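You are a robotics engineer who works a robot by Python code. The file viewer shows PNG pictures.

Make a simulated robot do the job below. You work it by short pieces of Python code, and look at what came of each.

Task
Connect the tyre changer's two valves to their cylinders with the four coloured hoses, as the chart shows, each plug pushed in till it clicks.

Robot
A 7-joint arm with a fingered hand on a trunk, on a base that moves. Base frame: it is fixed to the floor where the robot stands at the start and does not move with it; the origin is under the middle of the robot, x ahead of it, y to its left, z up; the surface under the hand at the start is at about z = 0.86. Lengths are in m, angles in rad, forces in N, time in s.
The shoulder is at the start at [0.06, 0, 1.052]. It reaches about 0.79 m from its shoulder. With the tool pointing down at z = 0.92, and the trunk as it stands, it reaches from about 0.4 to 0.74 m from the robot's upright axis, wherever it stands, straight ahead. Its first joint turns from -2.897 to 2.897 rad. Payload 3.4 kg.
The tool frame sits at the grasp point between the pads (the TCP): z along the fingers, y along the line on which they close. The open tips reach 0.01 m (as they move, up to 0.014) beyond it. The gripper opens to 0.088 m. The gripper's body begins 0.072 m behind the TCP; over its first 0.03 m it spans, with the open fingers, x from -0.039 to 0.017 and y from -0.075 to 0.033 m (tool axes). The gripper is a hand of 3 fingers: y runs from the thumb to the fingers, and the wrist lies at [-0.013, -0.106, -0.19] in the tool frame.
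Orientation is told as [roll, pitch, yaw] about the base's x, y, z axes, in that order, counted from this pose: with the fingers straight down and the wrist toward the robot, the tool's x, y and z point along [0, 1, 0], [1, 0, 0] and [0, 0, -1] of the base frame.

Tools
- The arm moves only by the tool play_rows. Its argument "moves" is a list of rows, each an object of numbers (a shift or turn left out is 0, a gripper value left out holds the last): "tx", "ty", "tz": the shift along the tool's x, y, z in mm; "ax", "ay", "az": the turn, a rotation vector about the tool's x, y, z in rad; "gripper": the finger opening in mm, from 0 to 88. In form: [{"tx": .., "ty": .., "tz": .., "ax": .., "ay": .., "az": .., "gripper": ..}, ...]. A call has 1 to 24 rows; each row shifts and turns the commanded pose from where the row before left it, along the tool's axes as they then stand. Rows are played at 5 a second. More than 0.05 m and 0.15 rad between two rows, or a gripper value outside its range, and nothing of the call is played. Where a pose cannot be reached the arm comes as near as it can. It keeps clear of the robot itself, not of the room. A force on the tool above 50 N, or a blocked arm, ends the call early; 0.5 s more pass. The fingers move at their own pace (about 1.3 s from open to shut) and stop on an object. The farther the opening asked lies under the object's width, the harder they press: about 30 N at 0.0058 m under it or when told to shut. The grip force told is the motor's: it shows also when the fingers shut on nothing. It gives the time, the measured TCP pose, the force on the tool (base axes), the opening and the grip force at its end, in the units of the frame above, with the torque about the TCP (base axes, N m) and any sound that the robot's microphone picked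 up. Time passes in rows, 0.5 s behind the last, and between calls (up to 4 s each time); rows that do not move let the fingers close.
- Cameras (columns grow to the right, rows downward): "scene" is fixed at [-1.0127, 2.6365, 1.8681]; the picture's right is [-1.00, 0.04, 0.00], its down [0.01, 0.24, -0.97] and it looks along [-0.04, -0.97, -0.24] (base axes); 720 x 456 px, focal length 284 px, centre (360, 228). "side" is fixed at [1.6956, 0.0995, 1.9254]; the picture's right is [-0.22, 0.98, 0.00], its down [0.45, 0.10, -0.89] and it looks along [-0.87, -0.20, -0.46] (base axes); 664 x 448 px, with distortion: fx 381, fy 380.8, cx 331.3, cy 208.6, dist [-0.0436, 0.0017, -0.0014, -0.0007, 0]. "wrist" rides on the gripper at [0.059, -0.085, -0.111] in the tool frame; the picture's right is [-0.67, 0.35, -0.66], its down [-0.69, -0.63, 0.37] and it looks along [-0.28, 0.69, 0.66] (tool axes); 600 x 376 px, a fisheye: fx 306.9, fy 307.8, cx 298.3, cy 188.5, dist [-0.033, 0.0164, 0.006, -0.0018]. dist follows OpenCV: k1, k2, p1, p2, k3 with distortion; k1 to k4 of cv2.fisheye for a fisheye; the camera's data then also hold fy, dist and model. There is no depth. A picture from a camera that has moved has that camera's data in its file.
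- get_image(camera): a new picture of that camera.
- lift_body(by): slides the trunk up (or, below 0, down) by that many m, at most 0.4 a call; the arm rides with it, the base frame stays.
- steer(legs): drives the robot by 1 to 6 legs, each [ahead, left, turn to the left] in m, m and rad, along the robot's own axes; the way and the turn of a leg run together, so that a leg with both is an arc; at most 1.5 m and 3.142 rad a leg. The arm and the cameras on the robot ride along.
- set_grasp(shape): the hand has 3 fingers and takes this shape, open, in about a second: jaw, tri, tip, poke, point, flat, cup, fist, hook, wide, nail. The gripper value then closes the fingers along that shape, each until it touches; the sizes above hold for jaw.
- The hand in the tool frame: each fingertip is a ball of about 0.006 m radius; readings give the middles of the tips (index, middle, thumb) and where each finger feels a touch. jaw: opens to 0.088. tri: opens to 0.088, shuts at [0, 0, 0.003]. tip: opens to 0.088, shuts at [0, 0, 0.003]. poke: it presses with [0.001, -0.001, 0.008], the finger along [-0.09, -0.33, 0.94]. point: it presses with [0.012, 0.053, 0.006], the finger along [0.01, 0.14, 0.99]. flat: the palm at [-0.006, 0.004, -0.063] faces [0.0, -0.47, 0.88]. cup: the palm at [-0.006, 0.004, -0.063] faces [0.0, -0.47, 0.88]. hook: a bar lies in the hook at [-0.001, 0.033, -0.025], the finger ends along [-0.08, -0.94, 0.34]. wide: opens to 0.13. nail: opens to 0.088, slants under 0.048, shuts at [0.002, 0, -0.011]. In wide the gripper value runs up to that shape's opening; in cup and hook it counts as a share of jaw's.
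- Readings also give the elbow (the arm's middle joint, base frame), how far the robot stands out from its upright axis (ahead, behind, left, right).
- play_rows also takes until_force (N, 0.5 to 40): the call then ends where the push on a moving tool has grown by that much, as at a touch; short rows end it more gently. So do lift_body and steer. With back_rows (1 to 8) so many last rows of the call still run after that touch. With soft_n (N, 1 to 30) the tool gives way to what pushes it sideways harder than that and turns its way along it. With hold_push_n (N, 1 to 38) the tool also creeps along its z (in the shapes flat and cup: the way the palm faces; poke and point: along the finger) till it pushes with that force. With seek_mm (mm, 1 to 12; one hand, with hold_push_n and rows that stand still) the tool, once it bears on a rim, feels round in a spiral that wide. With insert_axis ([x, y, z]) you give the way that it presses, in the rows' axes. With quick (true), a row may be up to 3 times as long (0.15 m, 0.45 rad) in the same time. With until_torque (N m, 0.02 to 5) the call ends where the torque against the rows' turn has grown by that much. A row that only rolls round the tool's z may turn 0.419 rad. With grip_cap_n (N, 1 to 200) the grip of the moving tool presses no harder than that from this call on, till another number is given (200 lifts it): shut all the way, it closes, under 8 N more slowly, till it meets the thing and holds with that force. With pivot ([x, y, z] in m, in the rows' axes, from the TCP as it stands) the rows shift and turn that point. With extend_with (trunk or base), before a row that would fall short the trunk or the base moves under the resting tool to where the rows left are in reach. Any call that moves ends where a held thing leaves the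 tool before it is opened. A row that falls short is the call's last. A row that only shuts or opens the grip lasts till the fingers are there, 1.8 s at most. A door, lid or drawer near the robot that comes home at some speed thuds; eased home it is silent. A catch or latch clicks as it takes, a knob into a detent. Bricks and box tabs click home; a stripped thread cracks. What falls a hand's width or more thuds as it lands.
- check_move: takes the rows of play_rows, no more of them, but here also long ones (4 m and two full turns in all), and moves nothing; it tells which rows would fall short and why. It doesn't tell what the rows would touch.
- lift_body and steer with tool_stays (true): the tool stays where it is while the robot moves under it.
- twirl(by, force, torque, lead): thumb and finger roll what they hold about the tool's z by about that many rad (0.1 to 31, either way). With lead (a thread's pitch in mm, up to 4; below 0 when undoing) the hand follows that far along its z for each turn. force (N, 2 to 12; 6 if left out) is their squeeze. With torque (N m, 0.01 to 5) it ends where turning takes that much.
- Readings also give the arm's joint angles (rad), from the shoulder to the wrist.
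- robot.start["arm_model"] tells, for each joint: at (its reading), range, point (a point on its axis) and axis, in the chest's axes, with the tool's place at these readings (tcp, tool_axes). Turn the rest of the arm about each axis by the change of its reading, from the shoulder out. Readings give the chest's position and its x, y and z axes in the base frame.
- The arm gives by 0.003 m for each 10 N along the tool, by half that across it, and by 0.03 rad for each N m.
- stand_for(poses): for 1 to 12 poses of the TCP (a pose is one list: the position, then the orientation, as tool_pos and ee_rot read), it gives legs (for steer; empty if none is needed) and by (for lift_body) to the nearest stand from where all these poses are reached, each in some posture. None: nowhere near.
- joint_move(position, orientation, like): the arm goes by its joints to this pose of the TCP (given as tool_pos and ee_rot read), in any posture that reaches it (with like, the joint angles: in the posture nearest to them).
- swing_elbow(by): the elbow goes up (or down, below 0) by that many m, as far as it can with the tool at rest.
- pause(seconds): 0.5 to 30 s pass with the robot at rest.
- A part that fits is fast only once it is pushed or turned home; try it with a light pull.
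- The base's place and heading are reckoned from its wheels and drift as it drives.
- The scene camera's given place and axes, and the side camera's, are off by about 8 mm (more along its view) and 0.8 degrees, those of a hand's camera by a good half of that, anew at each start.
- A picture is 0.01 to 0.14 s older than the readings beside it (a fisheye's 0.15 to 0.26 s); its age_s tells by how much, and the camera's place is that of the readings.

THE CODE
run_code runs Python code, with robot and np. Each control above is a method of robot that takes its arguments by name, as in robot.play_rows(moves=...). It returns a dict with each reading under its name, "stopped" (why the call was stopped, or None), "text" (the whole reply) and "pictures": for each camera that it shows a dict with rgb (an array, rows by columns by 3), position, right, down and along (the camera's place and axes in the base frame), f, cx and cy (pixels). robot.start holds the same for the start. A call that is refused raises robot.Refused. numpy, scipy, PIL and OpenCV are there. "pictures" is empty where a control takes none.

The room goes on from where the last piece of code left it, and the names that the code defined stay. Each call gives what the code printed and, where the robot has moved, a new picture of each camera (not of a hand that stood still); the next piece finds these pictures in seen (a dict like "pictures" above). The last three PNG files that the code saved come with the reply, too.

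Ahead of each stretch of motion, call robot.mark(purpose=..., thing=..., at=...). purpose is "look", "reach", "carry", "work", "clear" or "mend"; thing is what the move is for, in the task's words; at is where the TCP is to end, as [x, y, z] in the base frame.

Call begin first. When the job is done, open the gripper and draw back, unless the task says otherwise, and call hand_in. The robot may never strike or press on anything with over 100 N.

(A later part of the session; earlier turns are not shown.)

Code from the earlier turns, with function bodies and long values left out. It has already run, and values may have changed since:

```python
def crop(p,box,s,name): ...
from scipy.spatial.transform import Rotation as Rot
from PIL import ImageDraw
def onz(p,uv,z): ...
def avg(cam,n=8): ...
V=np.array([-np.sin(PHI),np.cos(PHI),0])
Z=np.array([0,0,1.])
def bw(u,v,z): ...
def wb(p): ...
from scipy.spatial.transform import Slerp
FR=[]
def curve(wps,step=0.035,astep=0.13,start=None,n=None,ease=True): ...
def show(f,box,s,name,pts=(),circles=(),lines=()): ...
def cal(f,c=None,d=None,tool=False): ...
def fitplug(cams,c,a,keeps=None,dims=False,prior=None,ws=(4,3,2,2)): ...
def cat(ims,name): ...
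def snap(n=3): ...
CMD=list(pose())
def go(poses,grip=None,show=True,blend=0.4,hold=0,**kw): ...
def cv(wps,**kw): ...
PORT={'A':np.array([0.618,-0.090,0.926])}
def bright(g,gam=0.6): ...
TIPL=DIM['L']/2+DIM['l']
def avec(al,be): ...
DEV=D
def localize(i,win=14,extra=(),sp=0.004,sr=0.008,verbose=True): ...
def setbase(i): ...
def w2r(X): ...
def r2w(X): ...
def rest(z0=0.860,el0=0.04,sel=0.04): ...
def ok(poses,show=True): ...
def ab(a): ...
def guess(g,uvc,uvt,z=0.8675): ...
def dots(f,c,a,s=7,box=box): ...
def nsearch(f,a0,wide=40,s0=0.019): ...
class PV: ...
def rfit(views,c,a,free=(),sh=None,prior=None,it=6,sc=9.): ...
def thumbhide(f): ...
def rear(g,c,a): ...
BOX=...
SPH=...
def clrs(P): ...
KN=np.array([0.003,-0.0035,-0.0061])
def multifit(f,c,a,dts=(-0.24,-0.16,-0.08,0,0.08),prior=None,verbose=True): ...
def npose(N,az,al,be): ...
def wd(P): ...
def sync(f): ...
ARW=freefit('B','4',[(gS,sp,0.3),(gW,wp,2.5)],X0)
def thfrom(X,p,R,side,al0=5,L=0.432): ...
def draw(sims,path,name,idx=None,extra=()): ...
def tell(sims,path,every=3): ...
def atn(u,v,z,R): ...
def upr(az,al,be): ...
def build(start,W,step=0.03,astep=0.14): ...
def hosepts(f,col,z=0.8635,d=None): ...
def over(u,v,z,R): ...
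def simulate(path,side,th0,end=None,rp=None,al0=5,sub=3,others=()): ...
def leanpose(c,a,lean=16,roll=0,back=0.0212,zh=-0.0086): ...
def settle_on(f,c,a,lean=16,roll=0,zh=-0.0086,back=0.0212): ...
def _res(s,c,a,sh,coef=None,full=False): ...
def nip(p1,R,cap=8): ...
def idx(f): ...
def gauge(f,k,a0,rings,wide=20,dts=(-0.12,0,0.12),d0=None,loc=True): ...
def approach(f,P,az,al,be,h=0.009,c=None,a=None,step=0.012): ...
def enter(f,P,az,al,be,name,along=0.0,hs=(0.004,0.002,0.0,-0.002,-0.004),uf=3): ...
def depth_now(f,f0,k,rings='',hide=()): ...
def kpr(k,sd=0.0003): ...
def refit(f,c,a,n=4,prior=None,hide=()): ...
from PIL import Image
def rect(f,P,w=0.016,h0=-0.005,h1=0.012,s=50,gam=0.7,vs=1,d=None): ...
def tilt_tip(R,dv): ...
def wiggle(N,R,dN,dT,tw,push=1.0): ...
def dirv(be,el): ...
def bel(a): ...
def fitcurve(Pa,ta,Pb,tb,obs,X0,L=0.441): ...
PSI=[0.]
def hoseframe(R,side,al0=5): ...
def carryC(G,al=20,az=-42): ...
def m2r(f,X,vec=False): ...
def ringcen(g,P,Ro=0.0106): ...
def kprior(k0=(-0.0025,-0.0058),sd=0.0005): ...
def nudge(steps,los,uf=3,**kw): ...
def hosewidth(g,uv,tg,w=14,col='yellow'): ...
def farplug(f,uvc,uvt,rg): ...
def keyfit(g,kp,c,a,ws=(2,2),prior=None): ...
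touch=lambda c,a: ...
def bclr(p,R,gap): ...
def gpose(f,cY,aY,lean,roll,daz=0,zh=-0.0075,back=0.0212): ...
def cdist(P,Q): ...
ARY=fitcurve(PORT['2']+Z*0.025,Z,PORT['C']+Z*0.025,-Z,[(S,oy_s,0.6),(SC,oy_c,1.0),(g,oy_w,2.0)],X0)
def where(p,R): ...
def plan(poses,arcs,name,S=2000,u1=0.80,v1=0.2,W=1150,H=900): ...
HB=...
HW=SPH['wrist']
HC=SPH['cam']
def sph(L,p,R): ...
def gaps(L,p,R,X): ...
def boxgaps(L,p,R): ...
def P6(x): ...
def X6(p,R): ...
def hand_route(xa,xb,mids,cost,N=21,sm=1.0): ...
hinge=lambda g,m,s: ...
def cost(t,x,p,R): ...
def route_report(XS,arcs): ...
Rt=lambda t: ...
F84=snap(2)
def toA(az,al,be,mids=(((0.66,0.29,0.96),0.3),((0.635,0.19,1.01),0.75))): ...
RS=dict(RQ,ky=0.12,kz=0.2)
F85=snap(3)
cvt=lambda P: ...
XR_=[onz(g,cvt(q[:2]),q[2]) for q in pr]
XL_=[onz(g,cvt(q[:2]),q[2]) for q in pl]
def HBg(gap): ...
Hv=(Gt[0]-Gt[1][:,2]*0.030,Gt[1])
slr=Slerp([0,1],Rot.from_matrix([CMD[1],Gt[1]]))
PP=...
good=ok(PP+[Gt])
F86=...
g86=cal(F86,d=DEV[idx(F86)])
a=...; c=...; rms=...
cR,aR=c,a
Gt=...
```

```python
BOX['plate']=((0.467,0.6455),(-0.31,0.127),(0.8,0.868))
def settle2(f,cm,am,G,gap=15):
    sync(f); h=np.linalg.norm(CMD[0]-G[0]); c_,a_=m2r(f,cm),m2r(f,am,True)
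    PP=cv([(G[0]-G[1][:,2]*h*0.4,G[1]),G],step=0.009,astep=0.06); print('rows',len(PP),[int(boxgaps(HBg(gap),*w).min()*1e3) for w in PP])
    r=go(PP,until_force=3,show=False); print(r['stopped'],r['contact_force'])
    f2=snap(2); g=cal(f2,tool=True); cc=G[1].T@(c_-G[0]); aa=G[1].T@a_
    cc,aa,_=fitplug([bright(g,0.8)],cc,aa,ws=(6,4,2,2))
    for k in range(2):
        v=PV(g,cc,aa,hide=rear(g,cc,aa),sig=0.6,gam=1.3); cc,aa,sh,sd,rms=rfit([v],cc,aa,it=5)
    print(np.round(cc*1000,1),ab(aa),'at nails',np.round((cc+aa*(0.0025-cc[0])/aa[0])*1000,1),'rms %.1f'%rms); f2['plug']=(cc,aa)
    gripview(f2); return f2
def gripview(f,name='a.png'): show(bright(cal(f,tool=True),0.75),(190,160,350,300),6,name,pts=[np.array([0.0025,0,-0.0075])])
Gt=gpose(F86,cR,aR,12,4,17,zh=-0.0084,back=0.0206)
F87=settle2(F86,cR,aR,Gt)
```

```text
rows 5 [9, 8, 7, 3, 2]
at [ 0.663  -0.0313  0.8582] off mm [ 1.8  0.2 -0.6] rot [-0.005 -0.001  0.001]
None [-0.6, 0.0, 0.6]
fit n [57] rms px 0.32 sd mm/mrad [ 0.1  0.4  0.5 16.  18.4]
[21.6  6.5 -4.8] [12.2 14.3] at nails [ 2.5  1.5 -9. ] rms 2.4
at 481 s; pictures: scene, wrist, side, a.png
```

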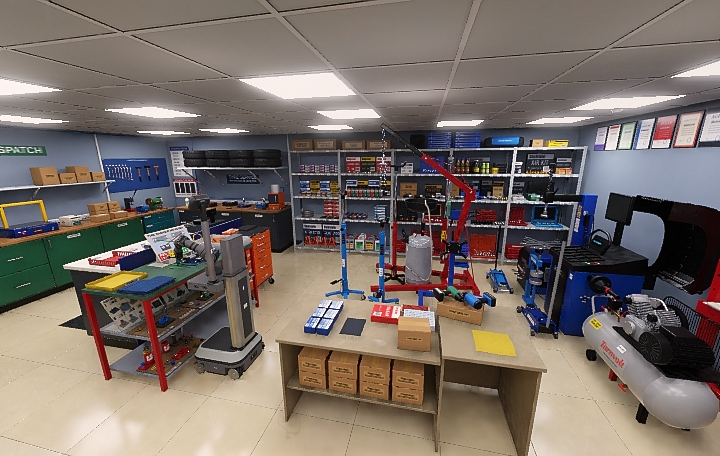

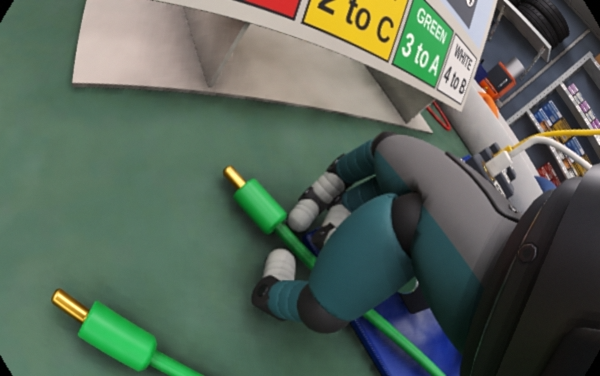

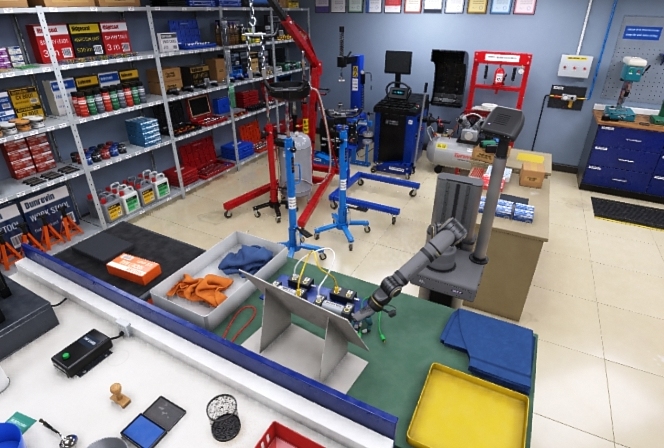

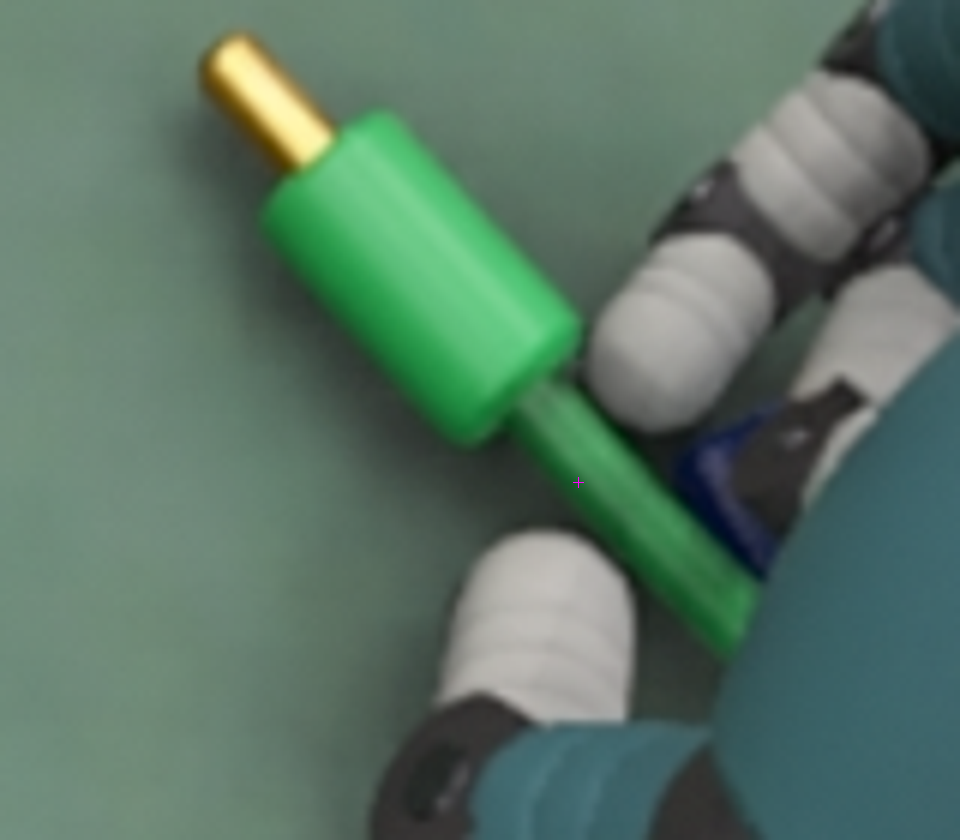

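```python
r=go([tuple(CMD)],grip=0,grip_cap_n=5,hold=1,blend=0,show=False); ft=np.array(r['fingertips'])*1e3; print('gap',r['finger_gap'],'grip',r['grasp_force'],ft,np.linalg.norm(ft[0]-ft[2]),r['contact_force'],r['text'].count('touch'))
F88=snap(2); c,a=nsearch(F88,avec(14,5),wide=15); c,a=multifit(F88,c,a,dts=(-0.1,0.1),prior=kprior(k0=(-0.002,-0.0058),sd=0.002))
gripview(F88)
```

```text
at [ 0.6632 -0.031   0.8584] off mm [ 1.3  0.4 -0.1] rot [-0.004 -0.001 -0.   ]
gap 0.0009 grip 5.5 [[  3.5   5.2  -9. ]
 [ -7.9  -2.8 -44.2]
 [  1.9  -9.7 -10.5]] 15.060544478869284 [-0.3, 0.4, -0.1] 0
search [18.   4.  19.5  1.5 -0.5] 30.6
   -0.1 k [-1.6 -9.8] [16.4  0.5] cost 0.0866 tip [45.8 -1.2  2.8]
   0.1 k [-1.6 -9.8] [16.1  0.3] cost 0.0875 tip [45.9 -1.3  2.6]
at 483 s; pictures: scene, wrist, side, a.png
```

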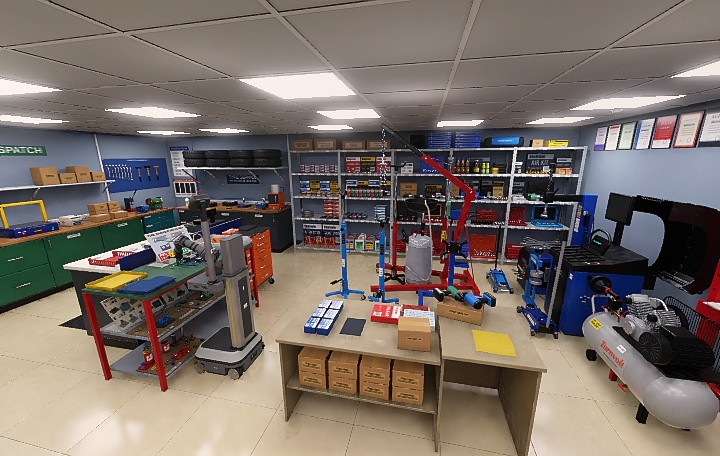

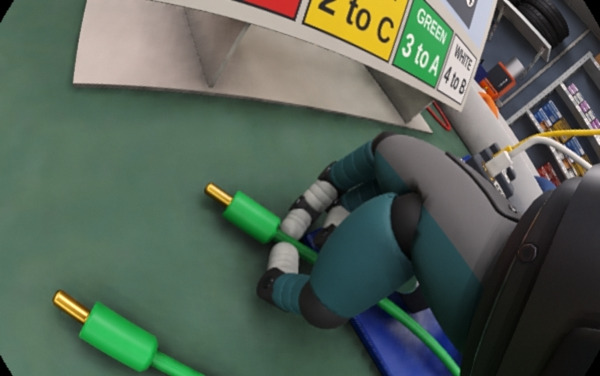

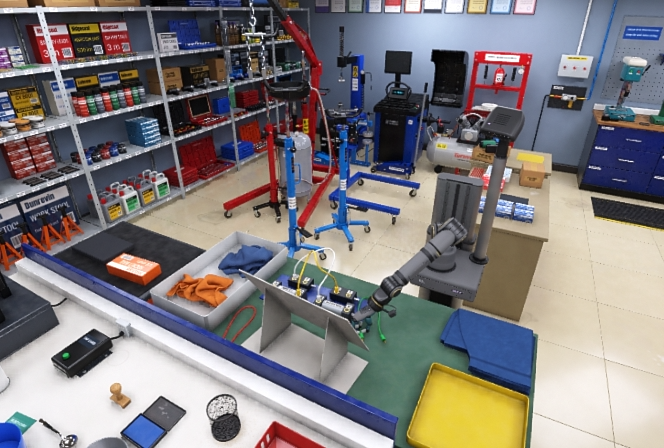

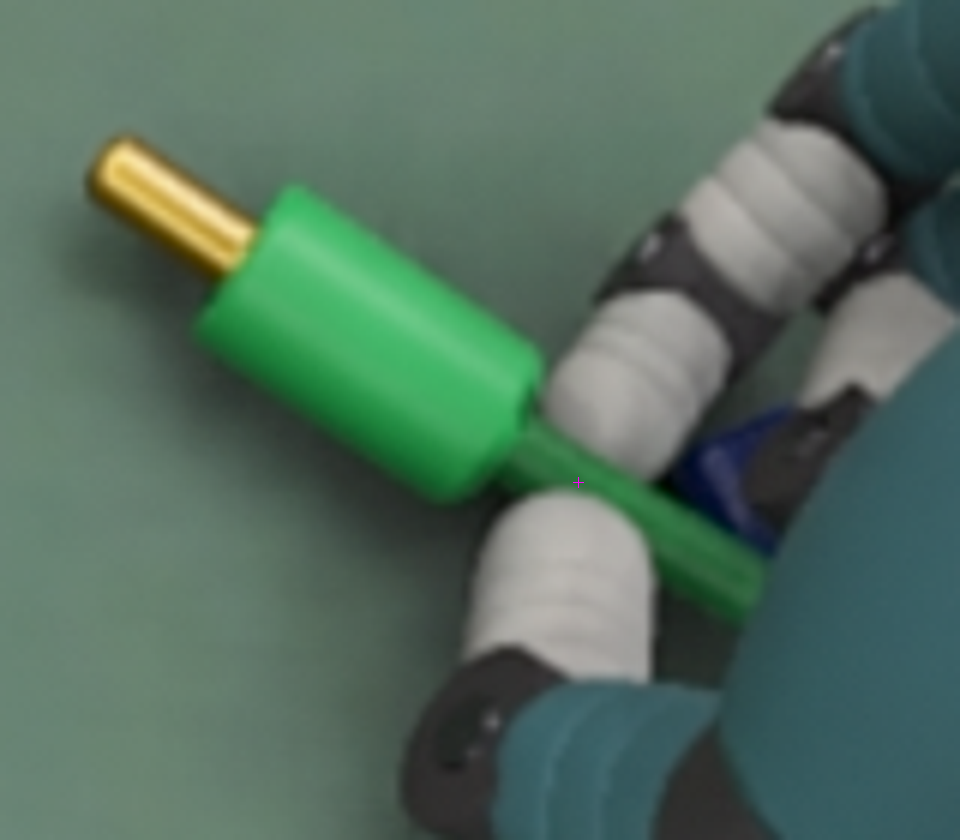

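```python
ts=np.array([f_['st']['time_s'] if 'st' in f_ else 0 for f_ in FR]); ims=[]
for t in (253.8,256.6,264.2,286.8,306.5,330.5,340.9,371.0,375.9,407.7,427.7,430.9,434.7,438.5,470.4,483):
    j=int(np.argmin(np.abs(ts-t)+np.arange(len(ts))*-1e-6)); im=show(bright(cal(FR[j],tool=True),0.6),(255,215,320,275),5,None,pts=[np.array([0.0025,0,-0.0075])]); ImageDraw.Draw(im).text((3,3),'%.1f'%ts[j],fill=(255,0,0)); ims.append(im)
im=Image.new('RGB',(325*6,900))
for i,x in enumerate(ims): im.paste(x,(325*(i%6),300*(i//6)))
im.save('a.png')
```

```text
at 483 s; pictures: a.png
```

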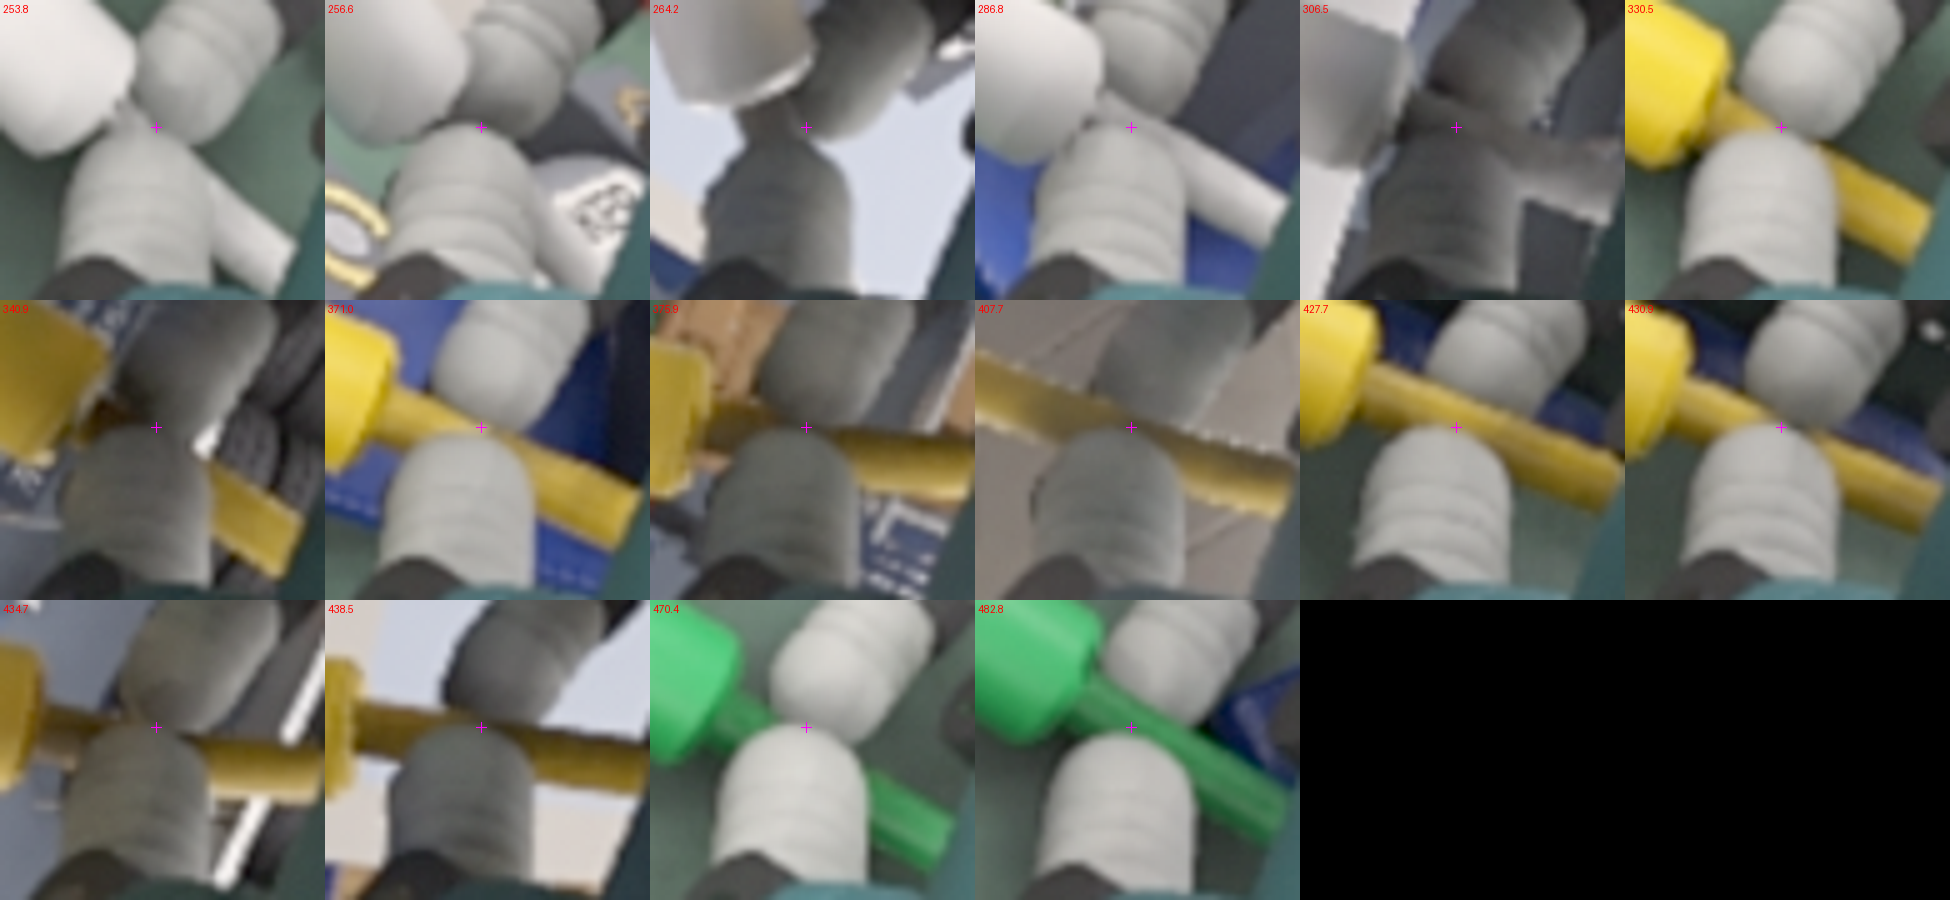

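```python
def nk(c,a):
    k=c+a*(0.0025-c[0])/a[0]; return np.round(k*1e3,1),round(float(k[1]*785-k[2]*620),2)
def quickfit(f,c,a,hide=True):
    g=cal(f,tool=True); c,a,_=fitplug([bright(g,0.8)],c,a,ws=(6,4,2,2))
    for k in range(2):
        v=PV(g,c,a,hide=rear(g,c,a)+(thumbhide(f) if hide else []),sig=0.6,gam=1.3); c,a,sh,sd,rms=rfit([v],c,a,it=5)
    f['plug']=(c,a); print('plug',np.round(c*1e3,1),ab(a),nk(c,a),'rms %.1f'%rms); return c,a
p,R=CMD
r=go([(p,R),(p-R[:,2]*0.002,R)],grip=[9,9],hold=1,blend=0,show=False)
F89=snap(2); c,a=quickfit(F89,*F88['plug']); gripview(F89)
```

```text
at [ 0.6618 -0.0311  0.8581] off mm [ 0.3  0.3 -2.4] rot [-0.001  0.001 -0.002]
fit n [28] rms px 0.43 sd mm/mrad [ 0.2  0.5  0.6 16.5 21.3]
plug [22.7  2.6 -2.7] [14.4 10.2] (array([ 2.5, -1.2, -7.9]), 3.96) rms 2.5
at 484 s; pictures: scene, wrist, side, a.png
```

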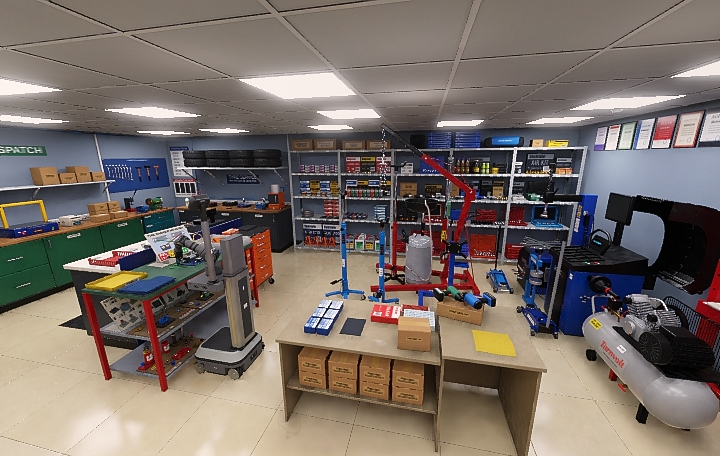

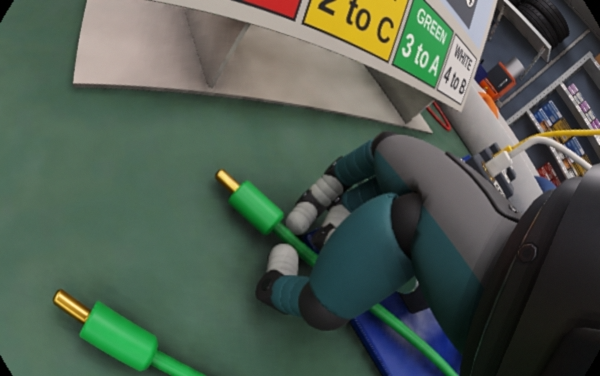

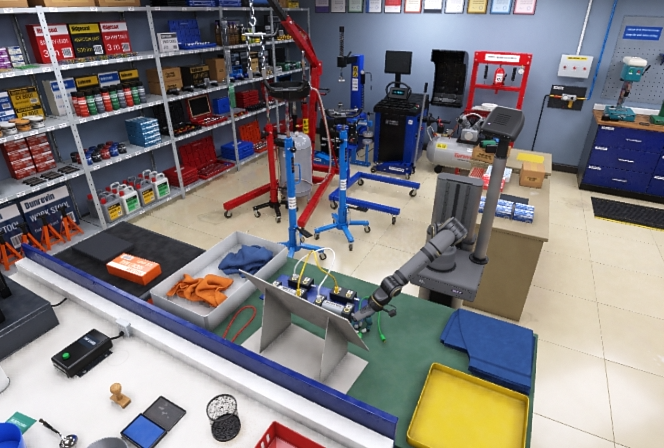

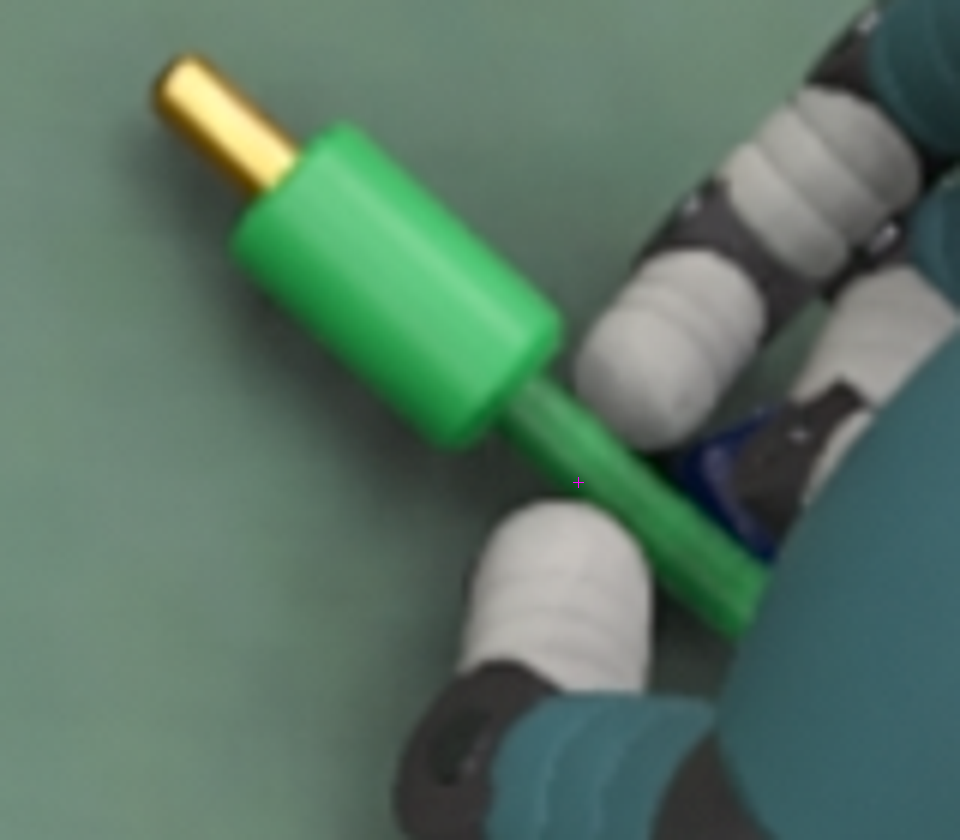

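```python
def truep(f):
    d=localize(idx(f),verbose=False); return f['tp']+d[:3],Rot.from_rotvec(d[3:]).as_matrix()@f['tR']
tp=[truep(f_) for f_ in (F87,F88,F89)]
for t_ in tp: print(np.round(wb(t_[0]+t_[1]@KN),4), np.round(tp[0][1].T@(t_[0]-tp[0][0])*1e3,2))
g=cal(F89,tool=True); c0,a0=F87['plug']
c,a=keyfit(g,np.array([(218.5,171.5),(238.5,191),(278,224.5)]),c0,a0,ws=(3,2,2)); c,a=quickfit(F89,c,a,hide=False); print(nk(*F87['plug']),nk(*F88['plug']),nk(*F84['plug']))
```

```text
[0.6454 0.141  0.8642] [0. 0. 0.]
[0.6456 0.1414 0.8644] [ 0.39 -0.3  -0.1 ]
[0.6454 0.1415 0.8647] [ 0.36 -0.4  -0.41]
keys [ 0.021   0.0088 -0.0072] [20.4 10.6]
fit n [57] rms px 0.32 sd mm/mrad [ 0.1  0.3  0.4 13.2 17. ]
fit n [57] rms px 0.27 sd mm/mrad [ 0.1  0.3  0.4 13.3 17. ]
plug [23.1  3.4 -5.7] [13.   8.5] (array([  2.5,   0.2, -10.5]), 6.68) rms 2.3
(array([ 2.5,  1.5, -9. ]), 6.77) (array([  2.5,  -1.6, -10. ]), 4.94) (array([ 2.5, -3.3, -6.9]), 1.69)
at 484 s; pictures: none, as the robot has not moved
```

```python
p,R=CMD
r=go([(p-R[:,2]*0.0016,R),(p-R[:,2]*0.0016,R),(p-R[:,2]*0.0016,R)],grip=[9,9,0],grip_cap_n=6,hold=1,blend=0,show=False); ft=np.array(r['fingertips'])*1e3; print('gap',r['finger_gap'],'grip',r['grasp_force'],ft[[0,2]],np.linalg.norm(ft[0]-ft[2]))
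F90=snap(2); c,a=quickfit(F90,*F88['plug']); gripview(F90); t_=truep(F90); print(np.round(tp[0][1].T@(t_[0]-tp[0][0])*1e3,2))
```

```text
at [ 0.6615 -0.0314  0.8618] off mm [ 0.2 -0.  -0.2] rot [-0.003  0.001 -0.001]
gap 0.0008 grip 5.9 [[  3.6   6.5 -10. ]
 [  2.   -8.7 -10.4]] 15.289211882893113
fit n [57] rms px 0.35 sd mm/mrad [ 0.1  0.4  0.5 34.  51.2]
plug [24.1  0.  -2.4] [12.2  2.3] (array([ 2.5, -0.8, -7.1]), 3.72) rms 2.3
[ 0.31 -0.66 -3.76]
at 486 s; pictures: scene, wrist, side, a.png
```

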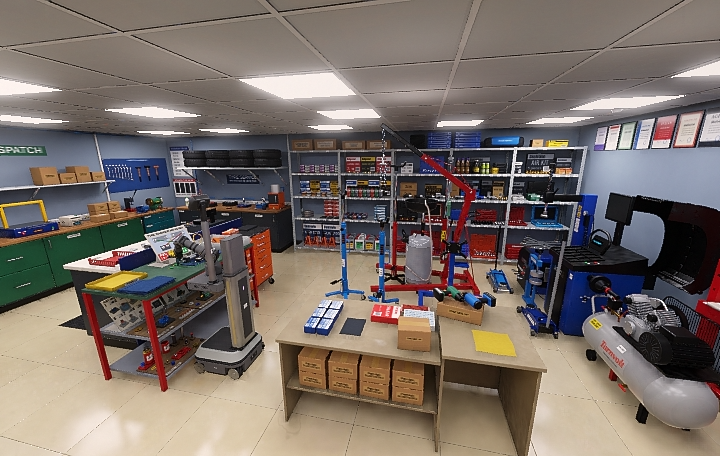

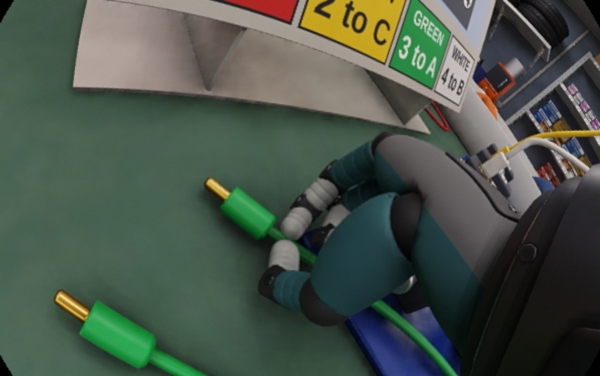

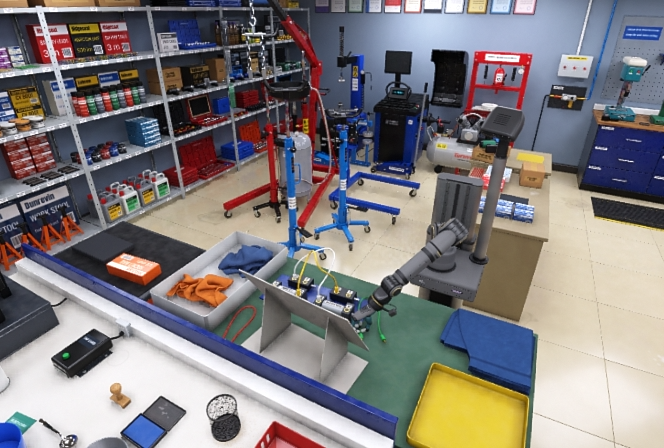

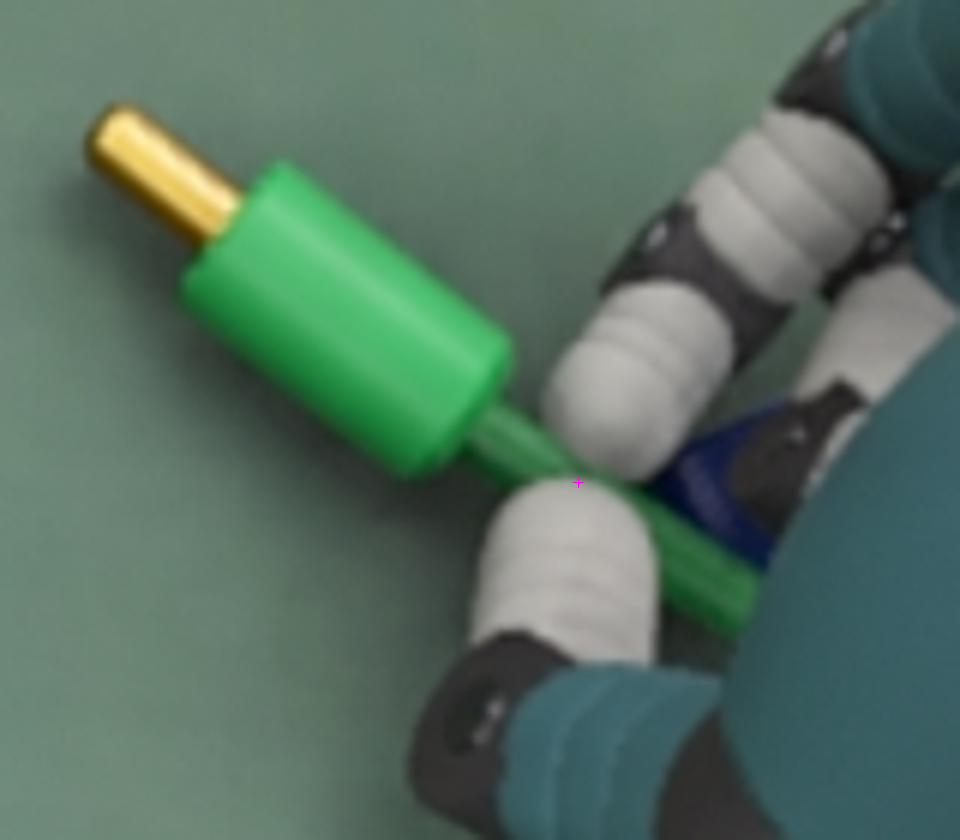

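```python
sync(F90); setbase(idx(F90)); G=tuple(CMD); PSI[0]=0
X0=np.r_[[r2w(G[0]+G[1]@KN)],XR_[1:],[bw(0.46,0.08,0.87)],XL_]; thG=thfrom(X0,G[0],G[1],-1,al0=13); print(np.linalg.norm(np.diff(X0,axis=0),axis=1).sum())
def toA(az,al,be,mids,h=0.08,tail=True):
    T=npose(w2r(PORT['A'])+Z*h,az,al,be); E=npose(w2r(PORT['A'])+Z*0.04,az,al,be); s_=Slerp([0,1],Rot.from_matrix([G[1],T[1]]))
    return [G]+curve([(G[0]+Z*0.02+V*0.004,G[1])]+[atn(*n,s_(t).as_matrix()) for n,t in mids]+[T]+([E] if tail else []),start=G,step=0.025)
M1=(((0.645,0.15,0.94),0.3),((0.63,0.11,0.995),0.75))
for k,(az,al,be,m) in enumerate(((-95,15,0,M1),(-75,15,0,M1),(-115,15,0,M1),(-95,5,5,M1))):
    P=toA(az,al,be,m); S_=simulate(P,-1,thG,al0=13,rp=RS); print(az,al,be,len(P),ok(P[1:]),wd(P[-1:]),clrs(P[4:])); tell(S_,P,2); draw(S_,P,'s%d.png'%k,extra=[ARY,ARW])
```

```text
0.44165879513479567
-95 15 0 18 True [430] (35, 'thumb', 'cAB')
0:(14,4|38t) 2:(10,2|43t) 4:(8,2|44t) 6:(7,3|44t) 8:(6,4|43t) 10:(5,5|42t) 12:(7,6|37t) 14:(12,7|29t) 16:(13,6|30t) 17:(13,6|30t)
free plug [0.544 0.276 0.868] bearing 71 el -6
-75 15 0 19 True [381] (34, 'thumb', 'cAB')
0:(14,4|38t) 2:(10,2|43t) 4:(8,2|44t) 6:(7,3|43t) 8:(7,4|42t) 10:(6,5|40t) 12:(8,6|36t) 14:(12,7|28t) 16:(17,6|20b) 18:(16,6|24c)
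free plug [0.543 0.27  0.868] bearing 72 el -5
-115 15 0 17 True [495] (36, 'thumb', 'cAB')
0:(14,4|38t) 2:(10,1|44t) 4:(8,2|45t) 6:(6,2|46t) 8:(5,3|45t) 10:(4,4|44t) 12:(7,6|38t) 14:(11,6|32t) 16:(10,6|35t)
free plug [0.549 0.28  0.868] bearing 70 el -5
-95 5 5 19 True [433] (29, 'fing', 'cAB')
0:(14,4|38t) 2:(10,2|43t) 4:(8,2|44t) 6:(6,3|44t) 8:(6,3|44t) 10:(5,4|42t) 12:(7,6|38t) 14:(12,6|30t) 16:(16,5|24c) 18:(14,5|21c)
free plug [0.548 0.282 0.869] bearing 68 el -9
at 486 s; pictures: scene, wrist, side, s1.png, s2.png, s3.png
```

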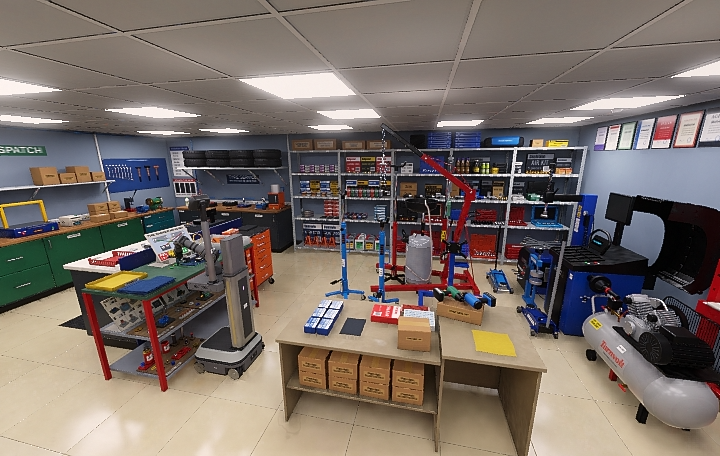

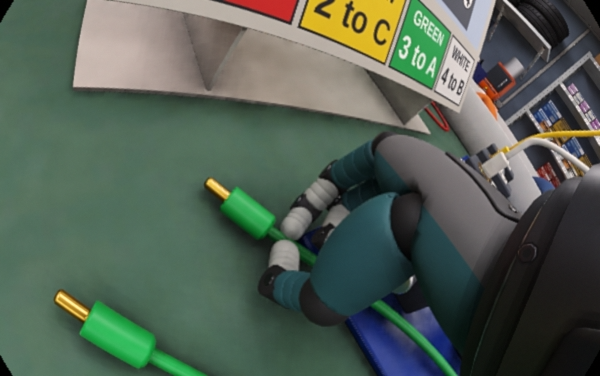

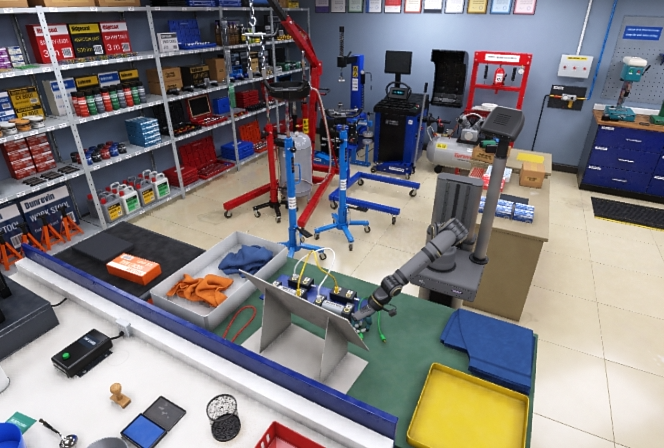

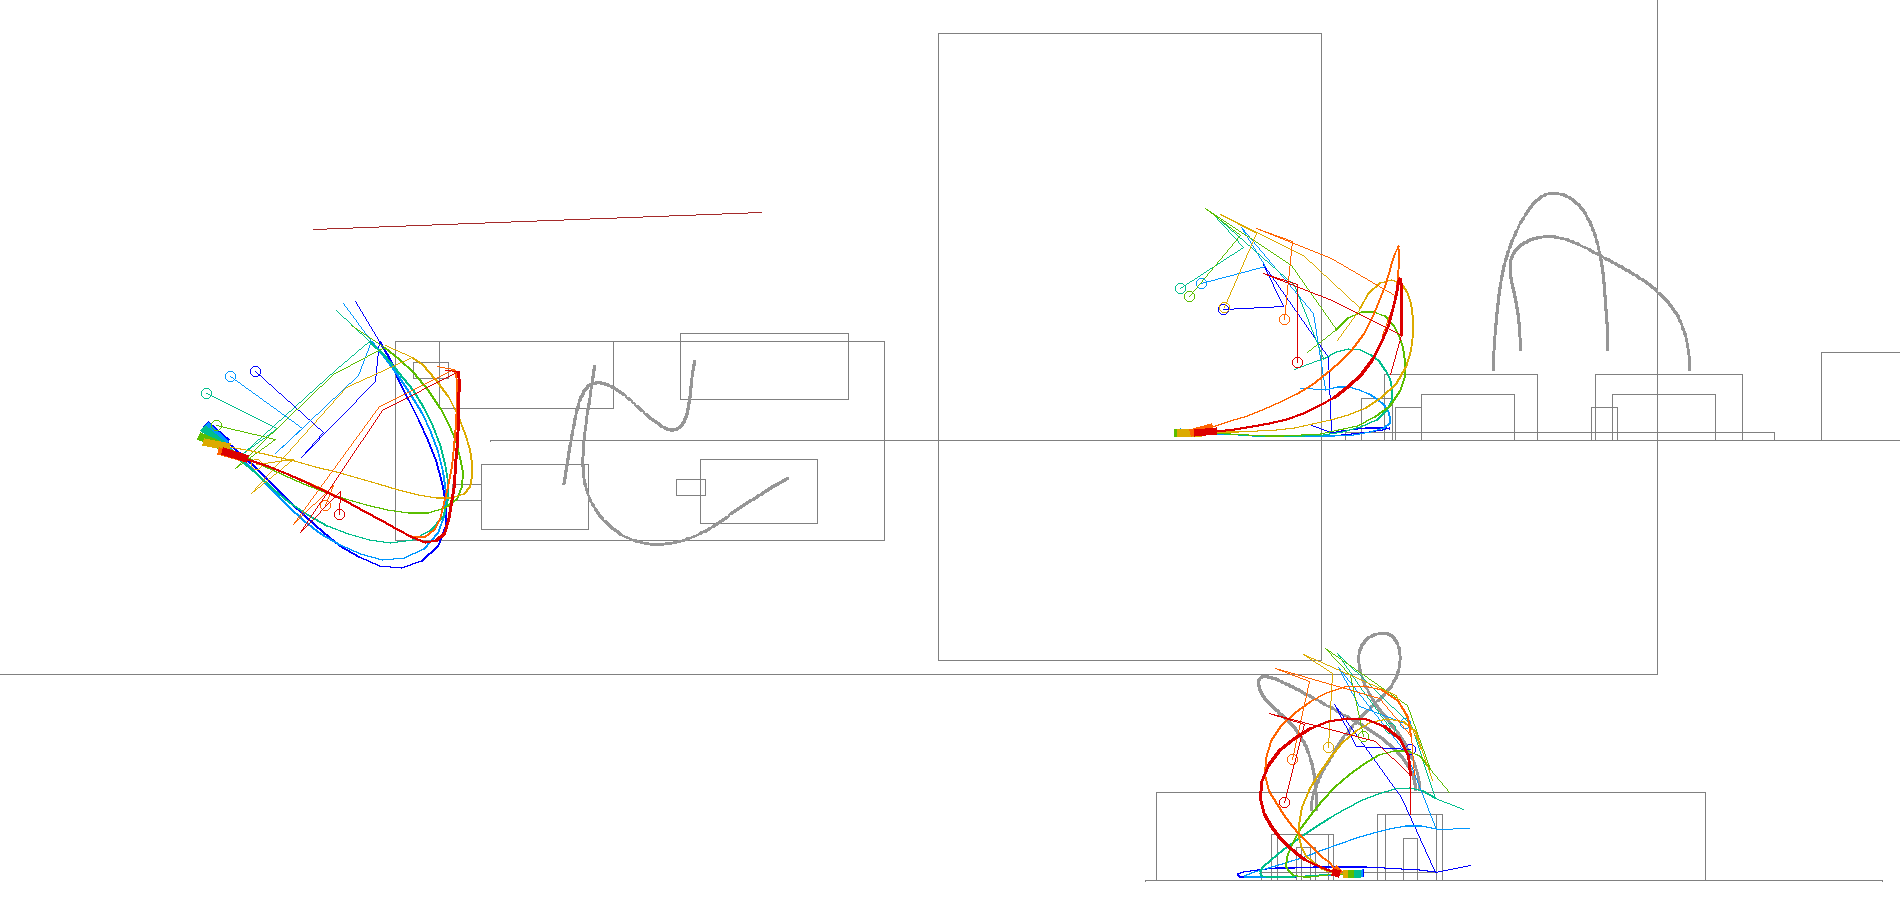

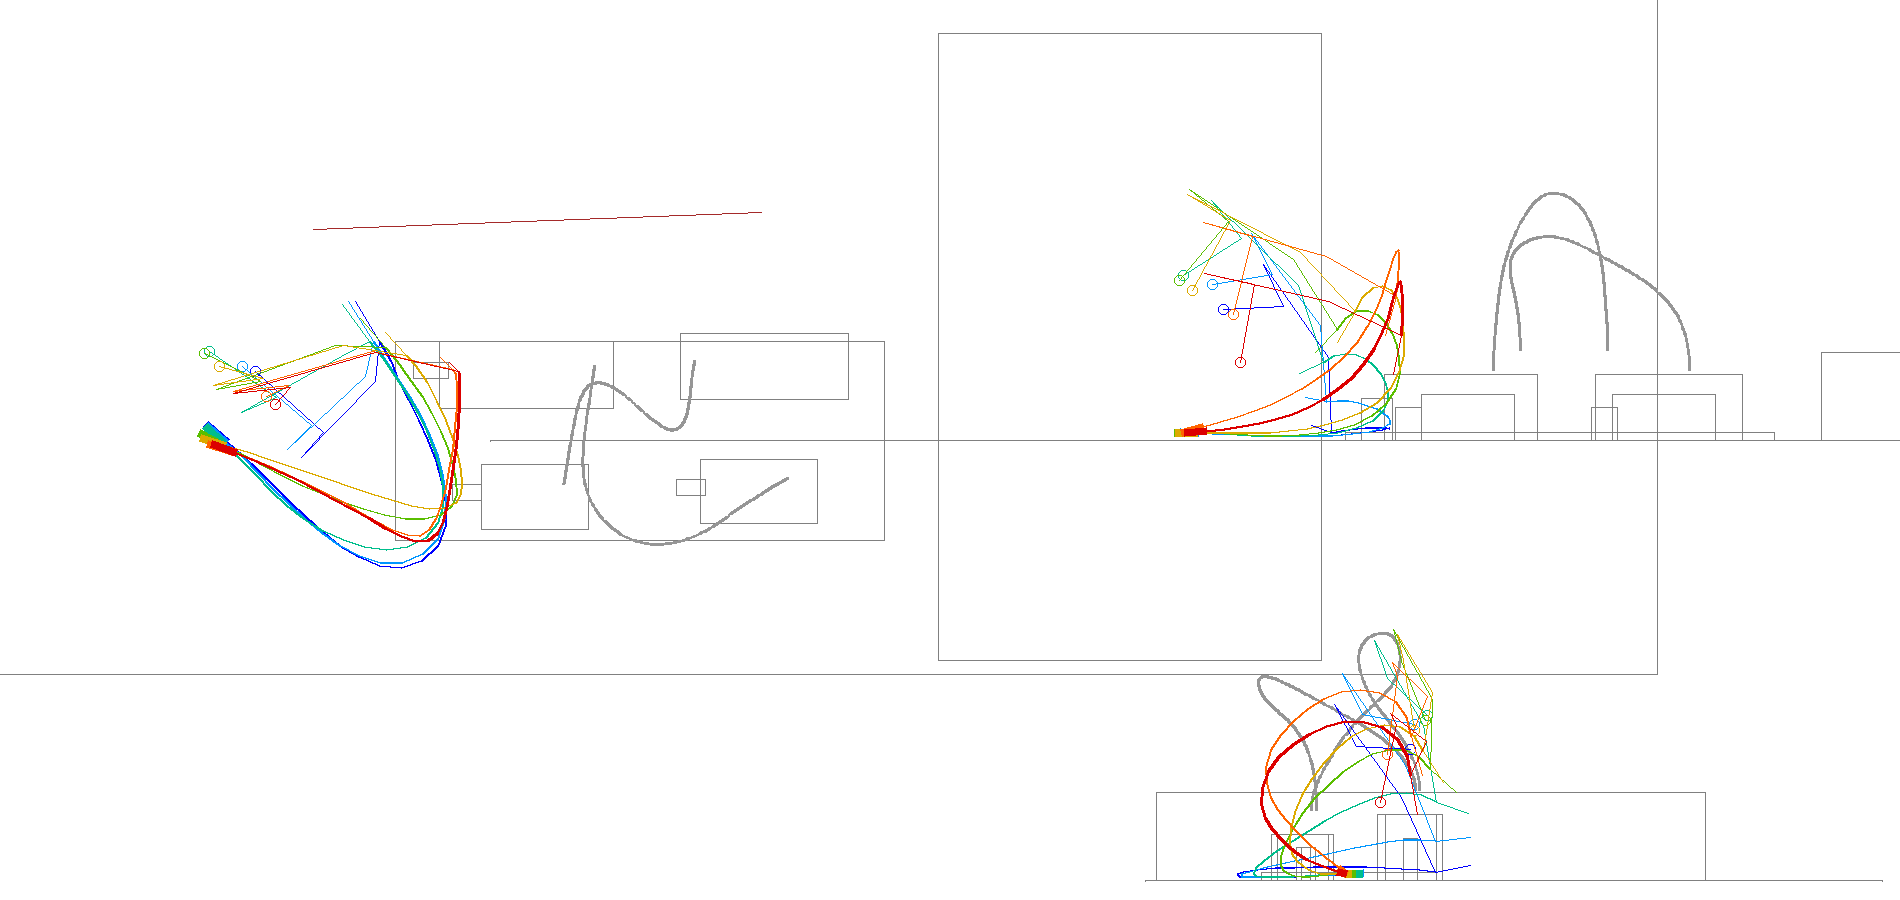

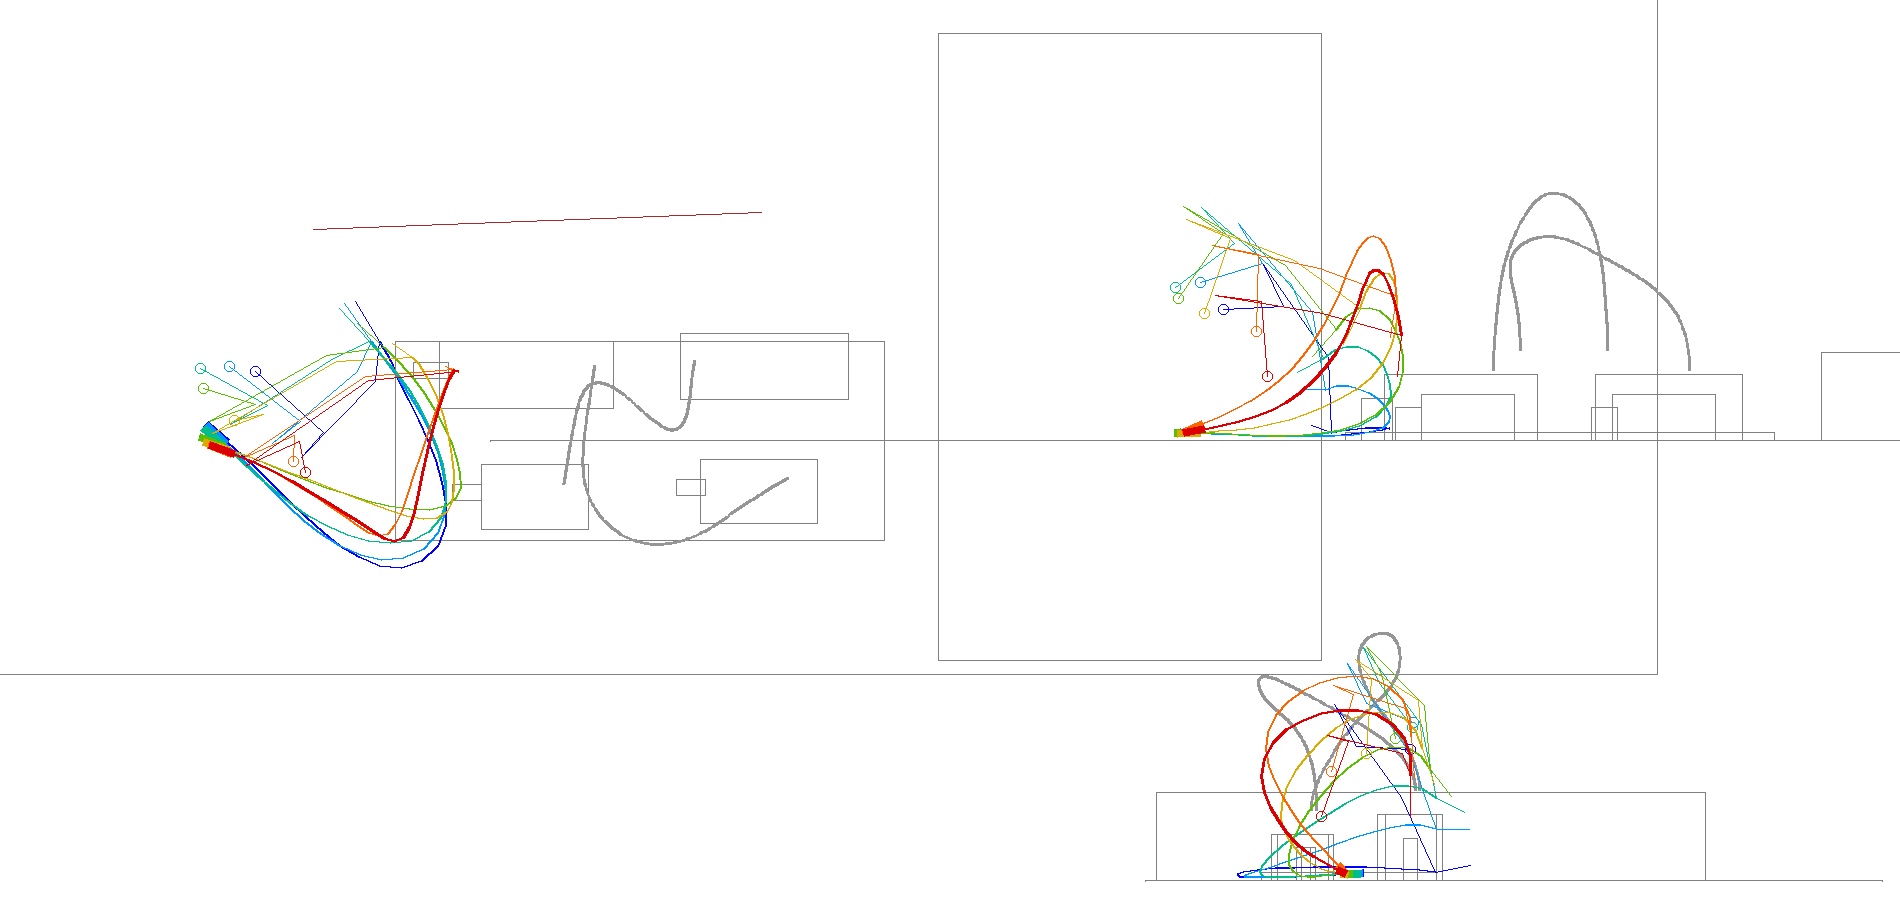

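```python
T=npose(w2r(PORT['A'])+Z*0.075,-100,15,2); slr=Slerp([0,1],Rot.from_matrix([G[1],T[1]]))
PP=cv([(G[0]+Z*0.018+V*0.004,G[1]),atn(0.645,0.152,0.925,slr(0.3).as_matrix()),atn(0.632,0.122,0.985,slr(0.75).as_matrix()),T],step=0.02,astep=0.1); print(len(PP),ok(PP),[int(boxgaps(HBg(3)+[((0.047,0,0.003),0.004)],*w).min()*1e3) for w in PP])
robot.mark(purpose='carry',thing='green plug to port A',at=[float(x) for x in T[0]])
r=go(PP,hold=1,grip=0,grip_cap_n=7.5)
F91=snap(3); localize(idx(F91)); 
c,a=nsearch(F91,avec(15,2),wide=25); c,a=multifit(F91,c,a,dts=(-0.16,0,0.16),prior=kprior(k0=(-0.002,-0.0062),sd=0.0006))
dots(F91,c,a,6,(150,130,350,310)).save('a.png')
sd_=avg('side',3); crop(sd_,(290,240,450,380),6,'b.png')
```

```text
19 True [10, 17, 27, 33, 36, 38, 42, 47, 53, 57, 58, 58, 53, 49, 41, 31, 24, 24, 26]
time_s: 490.2
contact_force: [0.1, 0.2, -1.1]
moment: [0.03, 0.0, -0.03]
finger_gap: 0.0002
grasp_force: 7.2
fingertips: [[0.0036, 0.0065, -0.01], [-0.0073, -0.0024, -0.0486], [0.0011, -0.0078, -0.0108]]
joint angles: [2.36, -1.286, 1.752, 1.611, -0.084, 0.288, -0.002]
elbow: [0.4187, 0.3581, 1.1162]
at [ 0.6193 -0.097   1.0047] off mm [-0.  -0.4  1.4] rot [ 0.004 -0.004 -0.002]
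localized 397 inl 394 med px 0.17 dev [-0.4  1.6 -0.4  1.7  0.   4. ] sd [0.1 0.1 0.1 0.6 0.6 0.6] extra []
search [ 6.  17.  20.5  1.5 -1.5] 36.1
   -0.16 k [-1.7 -9.5] [ 3.2 14.7] cost 0.7691 tip [46.7  9.8 -7.1]
   0 k [-0.7 -8.2] [-8.7  5.2] cost 0.4540 tip [ 47.7   3.4 -15.1]
   0.16 k [-0.3 -8. ] [-12.5   1.6] cost 0.3185 tip [ 47.7   0.9 -17.9]
at 490 s; pictures: scene, wrist, side, a.png, b.png
```

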